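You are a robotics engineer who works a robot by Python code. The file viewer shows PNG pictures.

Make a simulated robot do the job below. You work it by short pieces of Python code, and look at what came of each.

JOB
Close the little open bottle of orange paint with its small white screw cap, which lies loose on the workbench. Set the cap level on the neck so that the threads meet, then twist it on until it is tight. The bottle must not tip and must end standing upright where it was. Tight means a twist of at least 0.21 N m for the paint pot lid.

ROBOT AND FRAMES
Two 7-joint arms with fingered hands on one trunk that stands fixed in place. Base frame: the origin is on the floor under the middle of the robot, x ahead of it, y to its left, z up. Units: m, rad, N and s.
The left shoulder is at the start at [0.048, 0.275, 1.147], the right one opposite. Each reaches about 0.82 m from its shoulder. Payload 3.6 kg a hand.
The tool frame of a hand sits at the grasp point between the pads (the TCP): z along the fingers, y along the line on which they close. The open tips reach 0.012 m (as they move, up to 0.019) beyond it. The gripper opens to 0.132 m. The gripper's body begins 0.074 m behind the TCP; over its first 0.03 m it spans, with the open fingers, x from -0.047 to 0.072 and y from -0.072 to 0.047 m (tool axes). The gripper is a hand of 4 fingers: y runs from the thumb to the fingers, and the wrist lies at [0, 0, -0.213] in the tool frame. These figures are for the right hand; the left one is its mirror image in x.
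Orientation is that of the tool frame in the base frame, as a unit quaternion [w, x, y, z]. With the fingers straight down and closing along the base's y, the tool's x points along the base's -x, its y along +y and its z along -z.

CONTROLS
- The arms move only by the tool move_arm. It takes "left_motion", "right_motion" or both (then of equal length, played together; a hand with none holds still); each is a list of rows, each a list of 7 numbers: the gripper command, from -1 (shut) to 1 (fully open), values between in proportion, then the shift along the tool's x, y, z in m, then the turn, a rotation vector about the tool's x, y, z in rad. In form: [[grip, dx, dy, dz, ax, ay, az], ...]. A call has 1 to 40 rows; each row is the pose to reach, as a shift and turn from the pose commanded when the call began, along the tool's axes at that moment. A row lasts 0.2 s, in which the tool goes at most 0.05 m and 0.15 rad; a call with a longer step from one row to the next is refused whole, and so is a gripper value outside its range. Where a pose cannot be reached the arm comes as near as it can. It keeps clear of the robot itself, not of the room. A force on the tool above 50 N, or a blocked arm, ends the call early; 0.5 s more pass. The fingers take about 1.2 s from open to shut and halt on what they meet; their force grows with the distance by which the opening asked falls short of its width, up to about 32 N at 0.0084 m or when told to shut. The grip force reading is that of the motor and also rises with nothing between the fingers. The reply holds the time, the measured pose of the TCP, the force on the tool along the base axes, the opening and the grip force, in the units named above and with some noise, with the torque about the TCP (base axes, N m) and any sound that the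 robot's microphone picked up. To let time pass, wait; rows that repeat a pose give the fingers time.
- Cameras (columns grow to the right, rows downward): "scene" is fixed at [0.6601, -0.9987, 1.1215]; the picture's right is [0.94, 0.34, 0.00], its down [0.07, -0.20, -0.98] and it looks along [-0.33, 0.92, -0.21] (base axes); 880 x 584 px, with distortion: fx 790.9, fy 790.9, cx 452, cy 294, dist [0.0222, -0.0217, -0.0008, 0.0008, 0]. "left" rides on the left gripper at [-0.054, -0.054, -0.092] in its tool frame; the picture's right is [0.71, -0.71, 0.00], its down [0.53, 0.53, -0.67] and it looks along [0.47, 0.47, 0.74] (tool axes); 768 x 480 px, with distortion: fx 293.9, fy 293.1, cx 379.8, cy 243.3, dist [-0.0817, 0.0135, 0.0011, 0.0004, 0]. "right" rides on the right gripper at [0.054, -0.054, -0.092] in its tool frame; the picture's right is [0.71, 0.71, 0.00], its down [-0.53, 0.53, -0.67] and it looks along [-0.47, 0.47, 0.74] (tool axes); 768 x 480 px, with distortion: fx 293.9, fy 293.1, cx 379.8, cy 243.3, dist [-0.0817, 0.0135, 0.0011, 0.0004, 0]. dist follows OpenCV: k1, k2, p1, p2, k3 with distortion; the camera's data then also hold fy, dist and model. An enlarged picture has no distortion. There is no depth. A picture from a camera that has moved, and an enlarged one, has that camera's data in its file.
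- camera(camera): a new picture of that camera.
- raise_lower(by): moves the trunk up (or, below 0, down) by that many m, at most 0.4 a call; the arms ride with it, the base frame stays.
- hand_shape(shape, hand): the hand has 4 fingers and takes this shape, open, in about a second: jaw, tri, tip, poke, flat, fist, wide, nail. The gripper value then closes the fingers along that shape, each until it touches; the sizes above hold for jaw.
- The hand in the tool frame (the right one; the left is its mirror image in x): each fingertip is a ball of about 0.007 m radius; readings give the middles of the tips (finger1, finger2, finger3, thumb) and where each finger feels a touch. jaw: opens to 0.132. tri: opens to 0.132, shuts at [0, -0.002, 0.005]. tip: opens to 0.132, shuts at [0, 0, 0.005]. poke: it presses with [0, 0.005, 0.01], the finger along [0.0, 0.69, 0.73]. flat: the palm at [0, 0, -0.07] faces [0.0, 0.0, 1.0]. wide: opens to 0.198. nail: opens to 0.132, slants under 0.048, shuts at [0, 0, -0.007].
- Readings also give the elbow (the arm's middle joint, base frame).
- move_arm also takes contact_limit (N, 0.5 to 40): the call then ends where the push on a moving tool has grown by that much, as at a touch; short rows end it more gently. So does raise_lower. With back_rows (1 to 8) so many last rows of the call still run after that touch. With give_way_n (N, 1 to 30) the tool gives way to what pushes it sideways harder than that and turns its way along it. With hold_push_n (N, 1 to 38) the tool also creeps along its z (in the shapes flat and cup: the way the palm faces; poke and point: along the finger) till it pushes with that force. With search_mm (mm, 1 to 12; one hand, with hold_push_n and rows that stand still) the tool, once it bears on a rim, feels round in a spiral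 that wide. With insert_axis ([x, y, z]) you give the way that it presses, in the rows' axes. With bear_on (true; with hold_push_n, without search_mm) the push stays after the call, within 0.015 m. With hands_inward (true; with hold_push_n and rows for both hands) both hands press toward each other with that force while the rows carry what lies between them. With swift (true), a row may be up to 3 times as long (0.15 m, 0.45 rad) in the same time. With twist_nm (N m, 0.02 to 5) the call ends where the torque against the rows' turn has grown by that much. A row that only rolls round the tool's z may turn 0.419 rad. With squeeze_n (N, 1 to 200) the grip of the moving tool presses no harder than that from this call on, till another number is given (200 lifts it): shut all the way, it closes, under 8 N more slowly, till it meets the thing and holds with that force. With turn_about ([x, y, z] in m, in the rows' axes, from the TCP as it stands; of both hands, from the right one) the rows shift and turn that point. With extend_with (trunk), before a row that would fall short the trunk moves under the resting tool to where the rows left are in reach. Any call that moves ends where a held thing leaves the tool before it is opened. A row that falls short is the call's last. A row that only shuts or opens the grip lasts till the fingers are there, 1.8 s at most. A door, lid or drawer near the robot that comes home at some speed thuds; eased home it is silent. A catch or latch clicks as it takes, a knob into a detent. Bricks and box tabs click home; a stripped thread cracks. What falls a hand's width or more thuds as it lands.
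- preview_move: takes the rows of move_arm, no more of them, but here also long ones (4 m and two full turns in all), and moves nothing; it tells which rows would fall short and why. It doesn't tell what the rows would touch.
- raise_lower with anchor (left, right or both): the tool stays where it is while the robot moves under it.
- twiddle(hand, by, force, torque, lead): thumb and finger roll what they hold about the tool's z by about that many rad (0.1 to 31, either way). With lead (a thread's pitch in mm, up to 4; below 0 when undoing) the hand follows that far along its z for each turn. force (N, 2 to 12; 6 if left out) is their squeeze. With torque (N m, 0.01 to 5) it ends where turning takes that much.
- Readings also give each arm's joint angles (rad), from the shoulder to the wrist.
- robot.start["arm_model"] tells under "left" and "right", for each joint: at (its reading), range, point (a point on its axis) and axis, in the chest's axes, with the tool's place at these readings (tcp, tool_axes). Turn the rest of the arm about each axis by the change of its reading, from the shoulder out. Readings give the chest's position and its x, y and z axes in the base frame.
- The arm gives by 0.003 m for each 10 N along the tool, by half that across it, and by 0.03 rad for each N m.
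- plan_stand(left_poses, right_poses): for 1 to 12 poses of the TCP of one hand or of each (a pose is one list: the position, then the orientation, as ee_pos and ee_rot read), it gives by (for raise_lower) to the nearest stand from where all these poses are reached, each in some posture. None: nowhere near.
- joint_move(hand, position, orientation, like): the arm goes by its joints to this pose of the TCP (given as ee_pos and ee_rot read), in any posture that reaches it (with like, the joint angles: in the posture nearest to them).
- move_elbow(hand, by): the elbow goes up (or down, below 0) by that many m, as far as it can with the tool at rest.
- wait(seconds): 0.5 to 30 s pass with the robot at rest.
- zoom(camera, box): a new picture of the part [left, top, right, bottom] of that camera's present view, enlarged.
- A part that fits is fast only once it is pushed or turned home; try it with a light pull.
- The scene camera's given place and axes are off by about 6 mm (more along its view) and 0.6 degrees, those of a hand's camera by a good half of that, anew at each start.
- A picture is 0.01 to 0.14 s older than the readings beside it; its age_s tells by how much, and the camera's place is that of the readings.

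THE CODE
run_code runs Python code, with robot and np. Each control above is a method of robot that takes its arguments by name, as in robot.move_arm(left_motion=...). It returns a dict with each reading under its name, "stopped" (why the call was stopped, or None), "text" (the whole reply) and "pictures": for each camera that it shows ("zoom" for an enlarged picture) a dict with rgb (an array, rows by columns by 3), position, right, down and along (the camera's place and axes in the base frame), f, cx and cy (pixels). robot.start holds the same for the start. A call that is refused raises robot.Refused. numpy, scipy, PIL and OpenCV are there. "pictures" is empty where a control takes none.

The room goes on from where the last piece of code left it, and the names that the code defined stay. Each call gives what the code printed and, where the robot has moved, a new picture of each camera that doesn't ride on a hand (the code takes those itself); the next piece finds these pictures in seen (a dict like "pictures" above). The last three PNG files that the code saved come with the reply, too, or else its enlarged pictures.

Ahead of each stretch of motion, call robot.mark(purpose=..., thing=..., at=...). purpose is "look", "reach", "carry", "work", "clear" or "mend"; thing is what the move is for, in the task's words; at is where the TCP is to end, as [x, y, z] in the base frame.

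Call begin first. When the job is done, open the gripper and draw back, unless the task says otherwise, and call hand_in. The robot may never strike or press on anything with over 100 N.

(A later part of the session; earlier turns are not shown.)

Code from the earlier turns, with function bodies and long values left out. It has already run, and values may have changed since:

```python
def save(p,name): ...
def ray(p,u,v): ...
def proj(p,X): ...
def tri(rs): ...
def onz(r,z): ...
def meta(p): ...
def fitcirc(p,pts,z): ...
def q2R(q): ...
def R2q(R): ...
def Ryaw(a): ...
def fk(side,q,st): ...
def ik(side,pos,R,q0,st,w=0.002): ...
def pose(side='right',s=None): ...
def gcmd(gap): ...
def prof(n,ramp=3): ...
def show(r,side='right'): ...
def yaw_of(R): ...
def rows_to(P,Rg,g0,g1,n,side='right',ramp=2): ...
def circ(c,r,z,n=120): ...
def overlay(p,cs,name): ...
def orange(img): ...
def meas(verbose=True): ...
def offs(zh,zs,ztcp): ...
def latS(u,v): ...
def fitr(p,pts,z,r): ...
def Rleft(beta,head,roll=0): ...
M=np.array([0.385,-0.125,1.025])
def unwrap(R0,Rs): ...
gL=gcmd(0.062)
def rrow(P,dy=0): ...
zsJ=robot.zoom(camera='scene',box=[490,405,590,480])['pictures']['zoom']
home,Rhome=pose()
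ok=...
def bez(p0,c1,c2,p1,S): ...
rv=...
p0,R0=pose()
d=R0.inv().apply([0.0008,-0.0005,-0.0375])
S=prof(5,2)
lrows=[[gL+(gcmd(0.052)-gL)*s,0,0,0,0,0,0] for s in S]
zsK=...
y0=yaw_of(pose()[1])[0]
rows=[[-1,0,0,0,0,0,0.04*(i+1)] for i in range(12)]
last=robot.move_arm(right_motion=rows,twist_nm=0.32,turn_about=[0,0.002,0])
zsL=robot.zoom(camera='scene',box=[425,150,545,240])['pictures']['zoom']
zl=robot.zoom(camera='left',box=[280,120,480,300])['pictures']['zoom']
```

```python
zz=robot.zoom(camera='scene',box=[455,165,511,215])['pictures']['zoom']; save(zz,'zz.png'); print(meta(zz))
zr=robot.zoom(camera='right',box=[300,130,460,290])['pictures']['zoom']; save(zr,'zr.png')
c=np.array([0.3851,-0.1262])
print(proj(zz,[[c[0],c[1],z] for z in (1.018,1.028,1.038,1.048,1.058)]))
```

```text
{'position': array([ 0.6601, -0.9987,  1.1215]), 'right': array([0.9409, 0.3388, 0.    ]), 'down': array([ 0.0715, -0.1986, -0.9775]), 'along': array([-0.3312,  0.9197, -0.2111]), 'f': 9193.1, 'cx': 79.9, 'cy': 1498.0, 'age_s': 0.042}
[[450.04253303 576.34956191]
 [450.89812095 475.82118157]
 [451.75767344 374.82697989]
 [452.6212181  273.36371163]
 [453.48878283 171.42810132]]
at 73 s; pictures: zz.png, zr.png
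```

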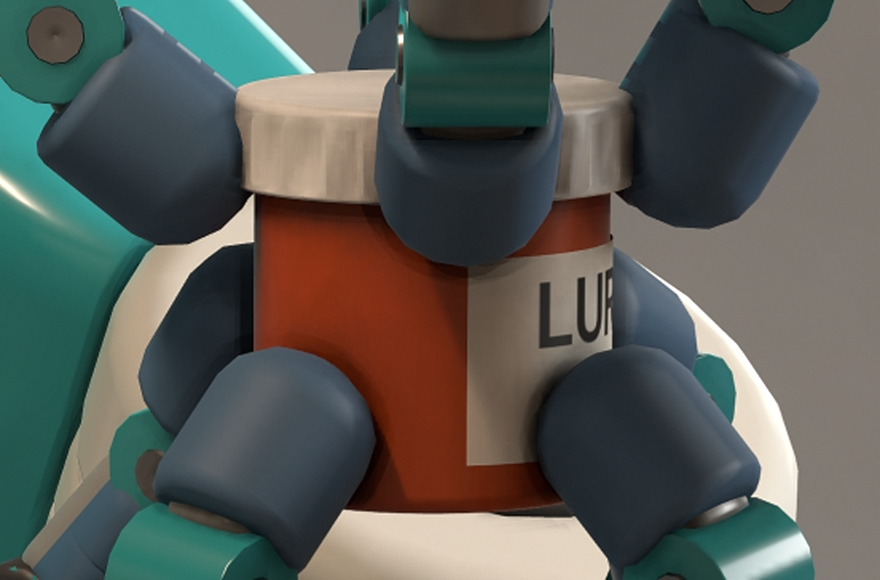

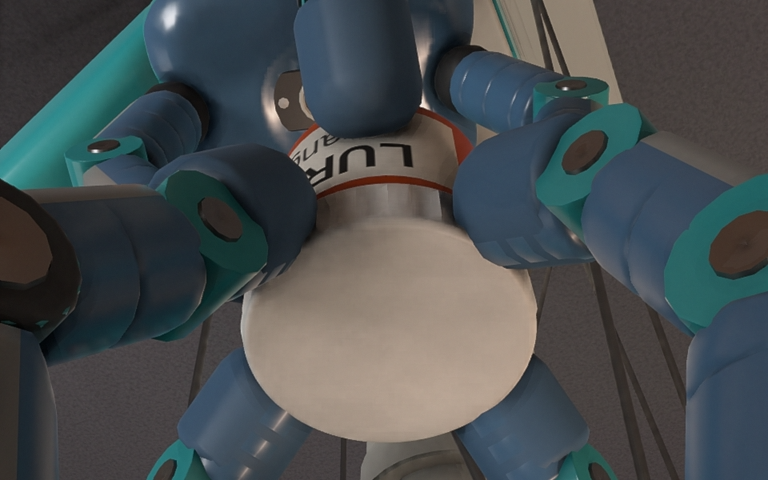

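```python
robot.mark(purpose='clear',thing='bottle of orange paint',at=last['left_ee_pos'])
last=robot.move_arm(left_motion=[[gcmd(0.07),0,0,0,0,0,0]]); show(last); print(last['left_finger_gap'],last.get('left_touch'))
assert last['stopped'] is None and last['left_finger_gap']>0.06
p0,R0=pose(); goal=np.array([0.5112,-0.3552,0.868]); Rg=Ryaw(-1.62)
up=[p0+[0,0,h] for h in (0.006,0.018,0.031)]
S=prof(16,4); S=S[1:]
Ps=up+bez(up[-1],up[-1]+[0.06,-0.12,0.04],goal+[0,0,0.17],goal,S)
W=np.r_[0,0,0,np.clip(S/0.9,0,1)]
rv=(R0.inv()*Rg).as_rotvec()
rows=[[-1]+list(R0.inv().apply(P-p0))+list(rv*w) for P,w in zip(Ps,W)]
print(np.round(np.array(Ps),3))
```

```text
stopped: None
  t 74.5
  right_ee_pos [0.3864, -0.1259, 1.0583]
  right_ee_rot [0.002, 0.82, -0.573, -0.001]
  right_contact_force [1.0, 0.6, -0.5]
  right_mean force [-0.28, -0.09, -0.55]
  right_torque [0.0, -0.04, 0.02]
  right_finger_gap 0.0361
  right_grip_force 31.9
  right_shape jaw
  right_fingertips [[0.0234, 0.0002, 0.0046], [-0.0005, 0.0248, 0.0037], [-0.0226, -0.0006, 0.0042], [-0.0006, -0.0211, 0.0043]]
  right_touch [[0.0197, 0.0009, 0.0037], [-0.0004, 0.0209, 0.0039], [-0.0206, 0.0008, 0.0038], [0.0003, -0.017, 0.0039]]
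  right_joint angles [1.754, 0.901, -1.199, 1.925, -1.232, 1.655, 1.077]
  right_elbow [0.3182, -0.4038, 1.2378]
  chest position [0.0086, 0.0006, 1.1246]
0.0693 None
[[ 0.386 -0.126  1.064]
 [ 0.386 -0.126  1.076]
 [ 0.386 -0.126  1.089]
 [ 0.395 -0.143  1.094]
 [ 0.404 -0.161  1.097]
 [ 0.417 -0.185  1.099]
 [ 0.432 -0.215  1.095]
 [ 0.448 -0.243  1.086]
 [ 0.462 -0.269  1.071]
 [ 0.475 -0.293  1.05 ]
 [ 0.487 -0.313  1.026]
 [ 0.496 -0.329  0.998]
 [ 0.503 -0.341  0.967]
 [ 0.508 -0.349  0.935]
 [ 0.51  -0.353  0.908]
 [ 0.511 -0.355  0.888]
 [ 0.511 -0.355  0.875]
 [ 0.511 -0.355  0.868]]
at 75 s; pictures: scene
```

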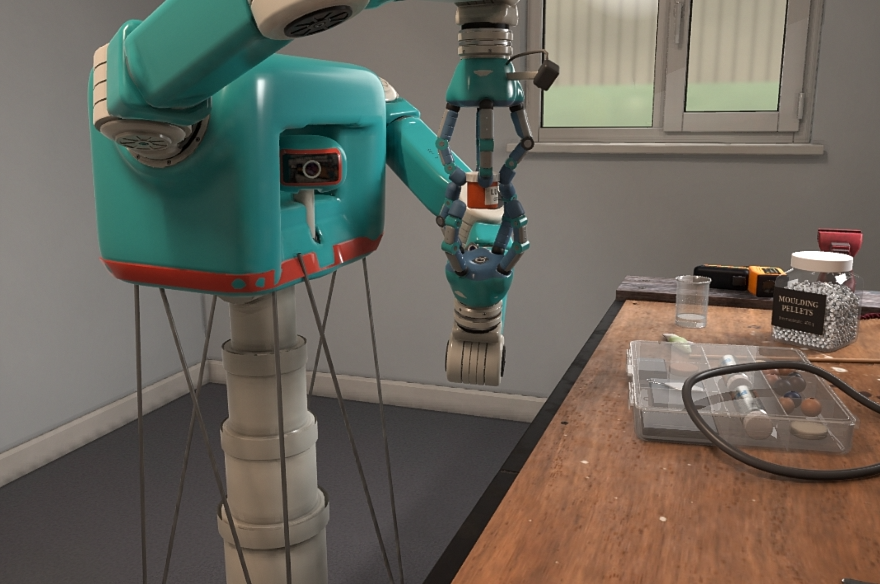

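```python
pv=robot.preview_move(right_motion=rows); print(pv['text']); assert pv['text'].startswith('every row')
robot.mark(purpose='carry',thing='bottle of orange paint',at=[0.5112,-0.3552,0.860])
last=robot.move_arm(right_motion=rows); show(last); print(yaw_of(pose()[1]))
zsM=robot.zoom(camera='scene',box=[480,395,600,485])['pictures']['zoom']; save(zsM,'zs1.png')
p0,R0=pose()
if last['stopped'] is None and np.linalg.norm((p0-goal)[:2])<0.004:
    last=robot.move_arm(right_motion=[[-1,0,0,0.0015*(i+1),0,0,0] for i in range(10)],contact_limit=2.5); show(last); print(yaw_of(pose()[1]))
    zsM=robot.zoom(camera='scene',box=[480,395,600,485])['pictures']['zoom']; save(zsM,'zs2.png')
```

```text
every row is in reach
right fingertips at the last pose, as now bent (base frame): [[0.513, -0.378, 0.864], [0.488, -0.356, 0.864], [0.511, -0.332, 0.864], [0.533, -0.354, 0.864]]
stopped: None
  t 78.6
  right_ee_pos [0.5119, -0.3535, 0.8691]
  right_ee_rot [0.001, 0.723, -0.691, 0.002]
  right_contact_force [0.3, -0.1, 0.1]
  right_torque [-0.03, -0.02, 0.01]
  right_finger_gap 0.0361
  right_grip_force 32.3
  right_shape jaw
  right_fingertips [[0.0234, 0.0002, 0.0046], [-0.0005, 0.0248, 0.0037], [-0.0226, -0.0006, 0.0042], [-0.0006, -0.0211, 0.0043]]
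  right_touch [[0.0201, 0.0014, 0.0037], [-0.001, 0.0211, 0.0046], [-0.0195, 0.001, 0.0036], [0.0, -0.0172, 0.004]]
  right_joint angles [1.292, 1.15, -1.339, 1.538, -1.543, 1.372, 0.604]
  right_elbow [0.2665, -0.502, 1.1388]
  right joints allow a turn about the tool's z of [2.269, -3.491]
  chest position [0.0086, 0.0006, 1.1248]
(np.float64(-1.6160474558057463), array([ 0.00150968, -0.0042091 , -0.99999   ]))
stopped: stopped in row 10 (right hand): the force on the tool changed by as much as was asked; the commanded pose now lies on the row's line, as far along as the tool got
  t 81.0
  right_ee_pos [0.5119, -0.355, 0.8566]
  right_ee_rot [0.0, 0.723, -0.691, 0.002]
  right_contact_force [0.1, -1.3, 0.1]
  right_torque [-0.04, 0.02, -0.02]
  right_finger_gap 0.0359
  right_grip_force 31.5
  right_shape jaw
  right_fingertips [[0.0234, 0.0002, 0.0046], [-0.0005, 0.0248, 0.0037], [-0.0226, -0.0006, 0.0042], [-0.0006, -0.0211, 0.0043]]
  right_touch [[0.0198, 0.0009, 0.0039], [0.0009, 0.0211, 0.0044], [-0.0205, 0.0013, 0.0039], [0.0003, -0.0183, 0.0041]]
  right_joint angles [1.274, 1.14, -1.344, 1.527, -1.555, 1.353, 0.6]
  right_elbow [0.2689, -0.497, 1.1352]
  right joints allow a turn about the tool's z of [2.269, -3.491]
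  chest position [0.0085, 0.0006, 1.1248]
(np.float64(-1.616046276134172), array([ 0.00289138, -0.00276341, -0.999992  ]))
at 81 s; pictures: scene, zs1.png, zs2.png
```

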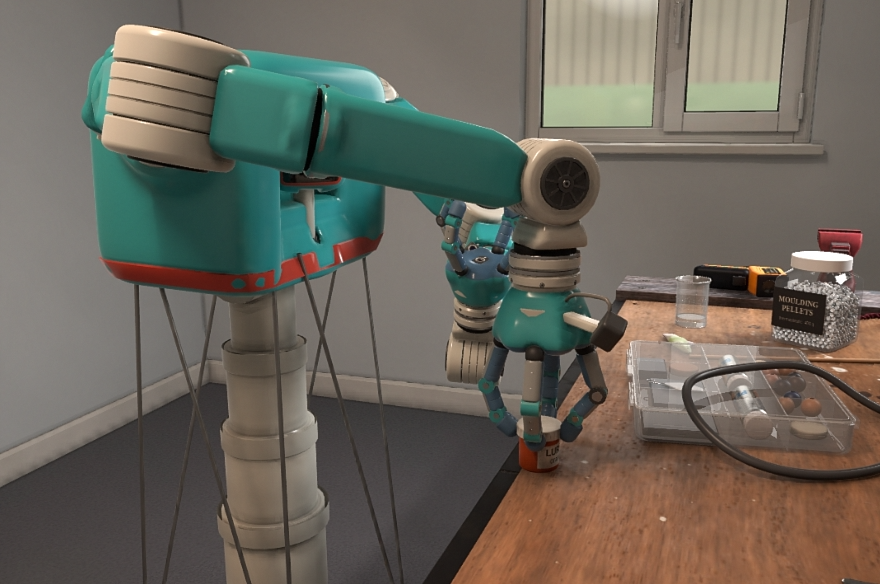

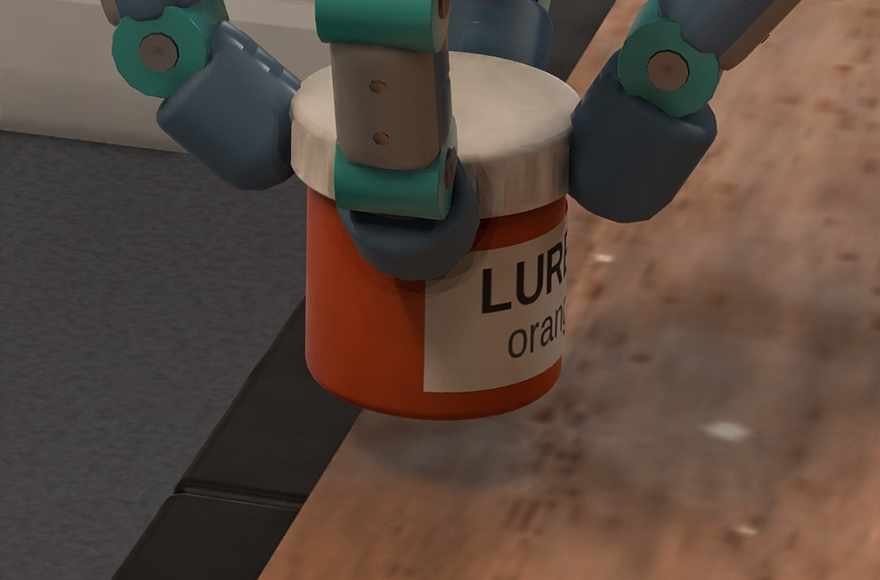

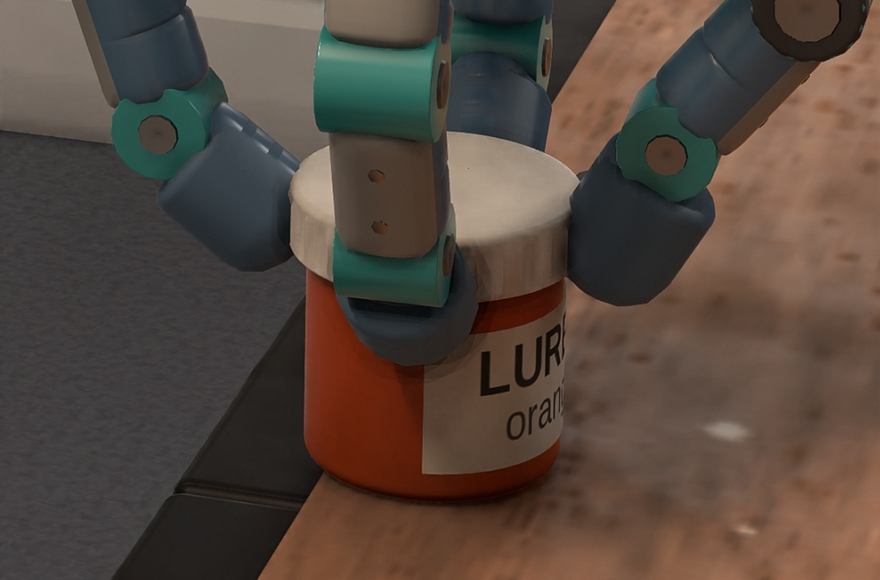

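```python
p0,R0=pose(); end=p0+np.array([-0.06,-0.04,0.15])
robot.mark(purpose='clear',thing='bottle of orange paint',at=list(map(float,end)))
g=gcmd(0.07)
last=robot.move_arm(right_motion=[[-1,0,0,0.0007,0,0,0],[g,0,0,0.0007,0,0,0]],squeeze_n=32); show(last)
zsN=robot.zoom(camera='scene',box=[480,395,600,485])['pictures']['zoom']; save(zsN,'zs1.png')
assert last['right_finger_gap']>0.06
p0,R0=pose(); S=prof(9,3)
Ps=bez(p0,p0+[0,0,0.09],end-[-0.03,-0.02,0.03],end,S)
rows=[[g+(1-g)*np.clip((s-0.3)/0.7,0,1)]+list(R0.inv().apply(P-p0))+[0,0,0] for P,s in zip(Ps,S)]
last=robot.move_arm(right_motion=rows); show(last)
zsO=robot.zoom(camera='scene',box=[480,395,600,485])['pictures']['zoom']; save(zsO,'zs2.png')
hr=robot.camera(camera='right')['pictures']['right']; save(hr,'hr.png')
```

```text
stopped: None
  t 82.7
  right_ee_pos [0.5119, -0.3557, 0.8569]
  right_ee_rot [0.001, 0.723, -0.691, 0.002]
  right_contact_force [-0.3, 0.4, 0.1]
  right_torque [0.02, 0.0, -0.02]
  right_finger_gap 0.0692
  right_grip_force 0.1
  right_shape jaw
  right_fingertips [[0.04, -0.0002, 0.0056], [0.0001, 0.0423, 0.005], [-0.0422, -0.0003, 0.0052], [-0.0002, -0.0411, 0.0055]]
  right_joint angles [1.272, 1.138, -1.344, 1.522, -1.555, 1.351, 0.597]
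  right_elbow [0.2694, -0.5007, 1.1316]
  right joints allow a turn about the tool's z of [2.269, -3.491]
  chest position [0.0086, 0.0005, 1.1248]
stopped: None
  t 84.9
  right_ee_pos [0.4524, -0.3964, 1.0063]
  right_ee_rot [0.0, 0.723, -0.691, 0.002]
  right_contact_force [-0.2, 0.9, 0.1]
  right_torque [-0.02, 0.02, 0.02]
  right_finger_gap 0.1288
  right_grip_force 0.1
  right_shape jaw
  right_fingertips [[0.072, -0.0001, 0.0046], [0.0, 0.0725, 0.0054], [-0.0722, 0.0002, 0.0048], [-0.0002, -0.0732, 0.0055]]
  right_joint angles [1.426, 1.456, -1.208, 1.768, -1.363, 1.604, 0.588]
  right_elbow [0.1998, -0.5449, 1.2061]
  right joints allow a turn about the tool's z of [2.443, -3.491]
  chest position [0.0086, 0.0006, 1.1248]
at 85 s; pictures: scene, zs1.png, zs2.png, hr.png
```

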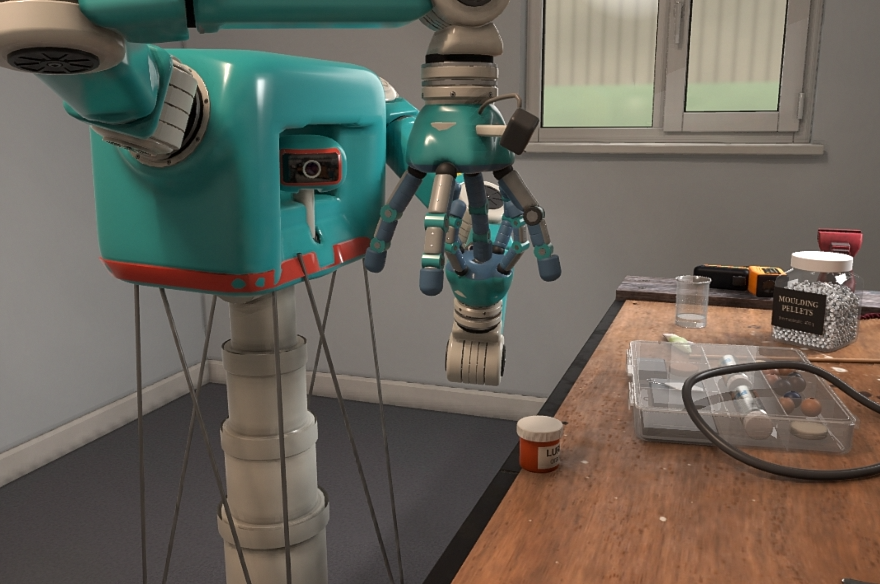

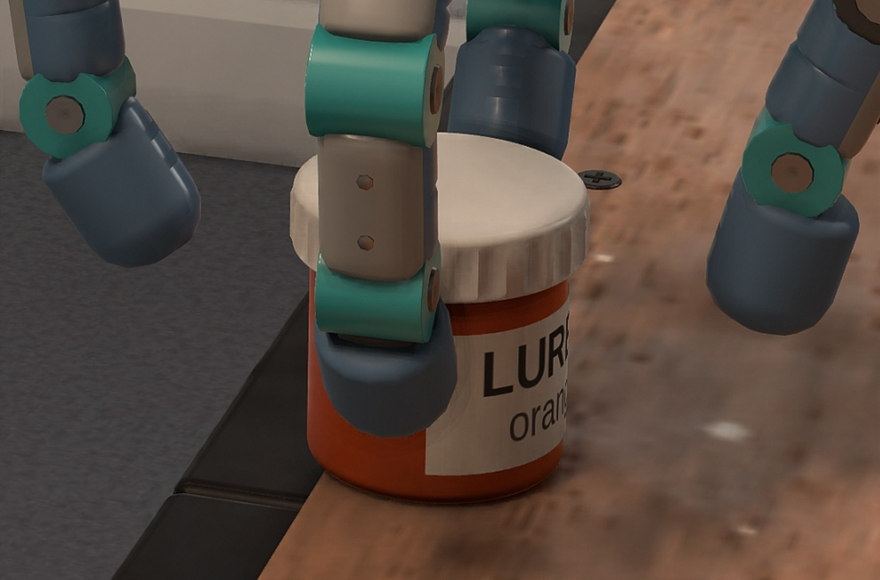

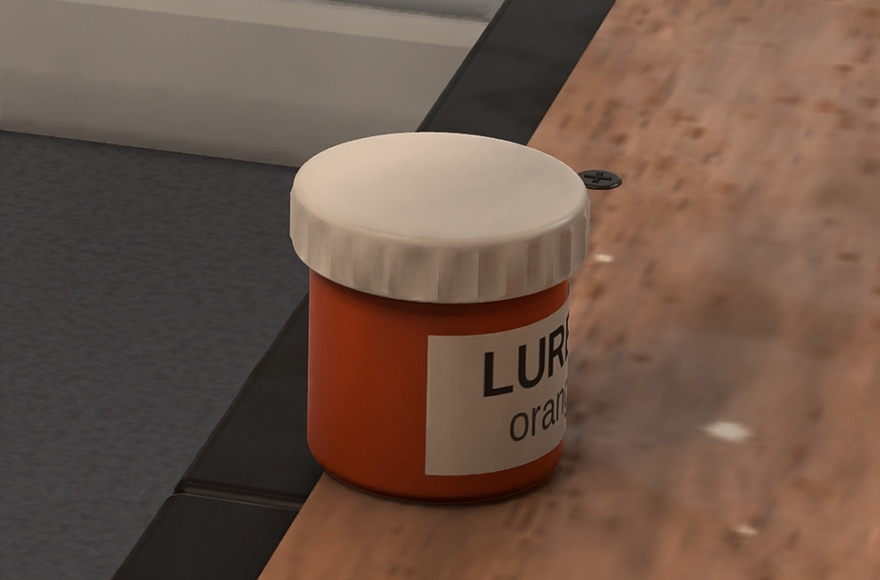

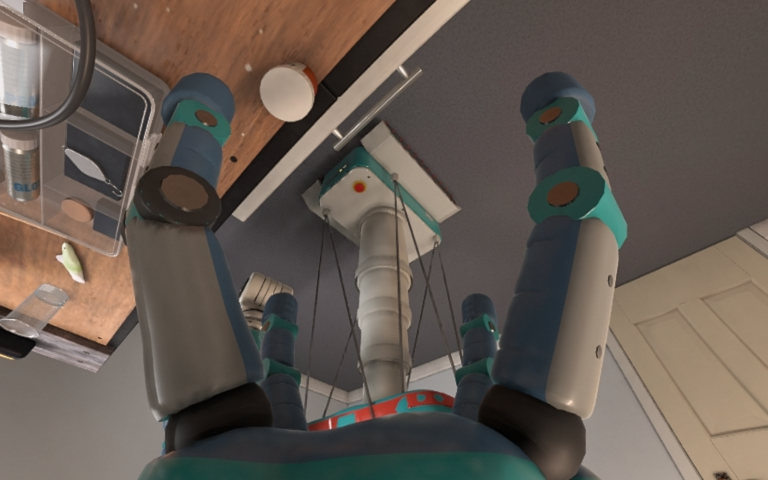

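Request:
hand_in()

```text
Handed in.
```

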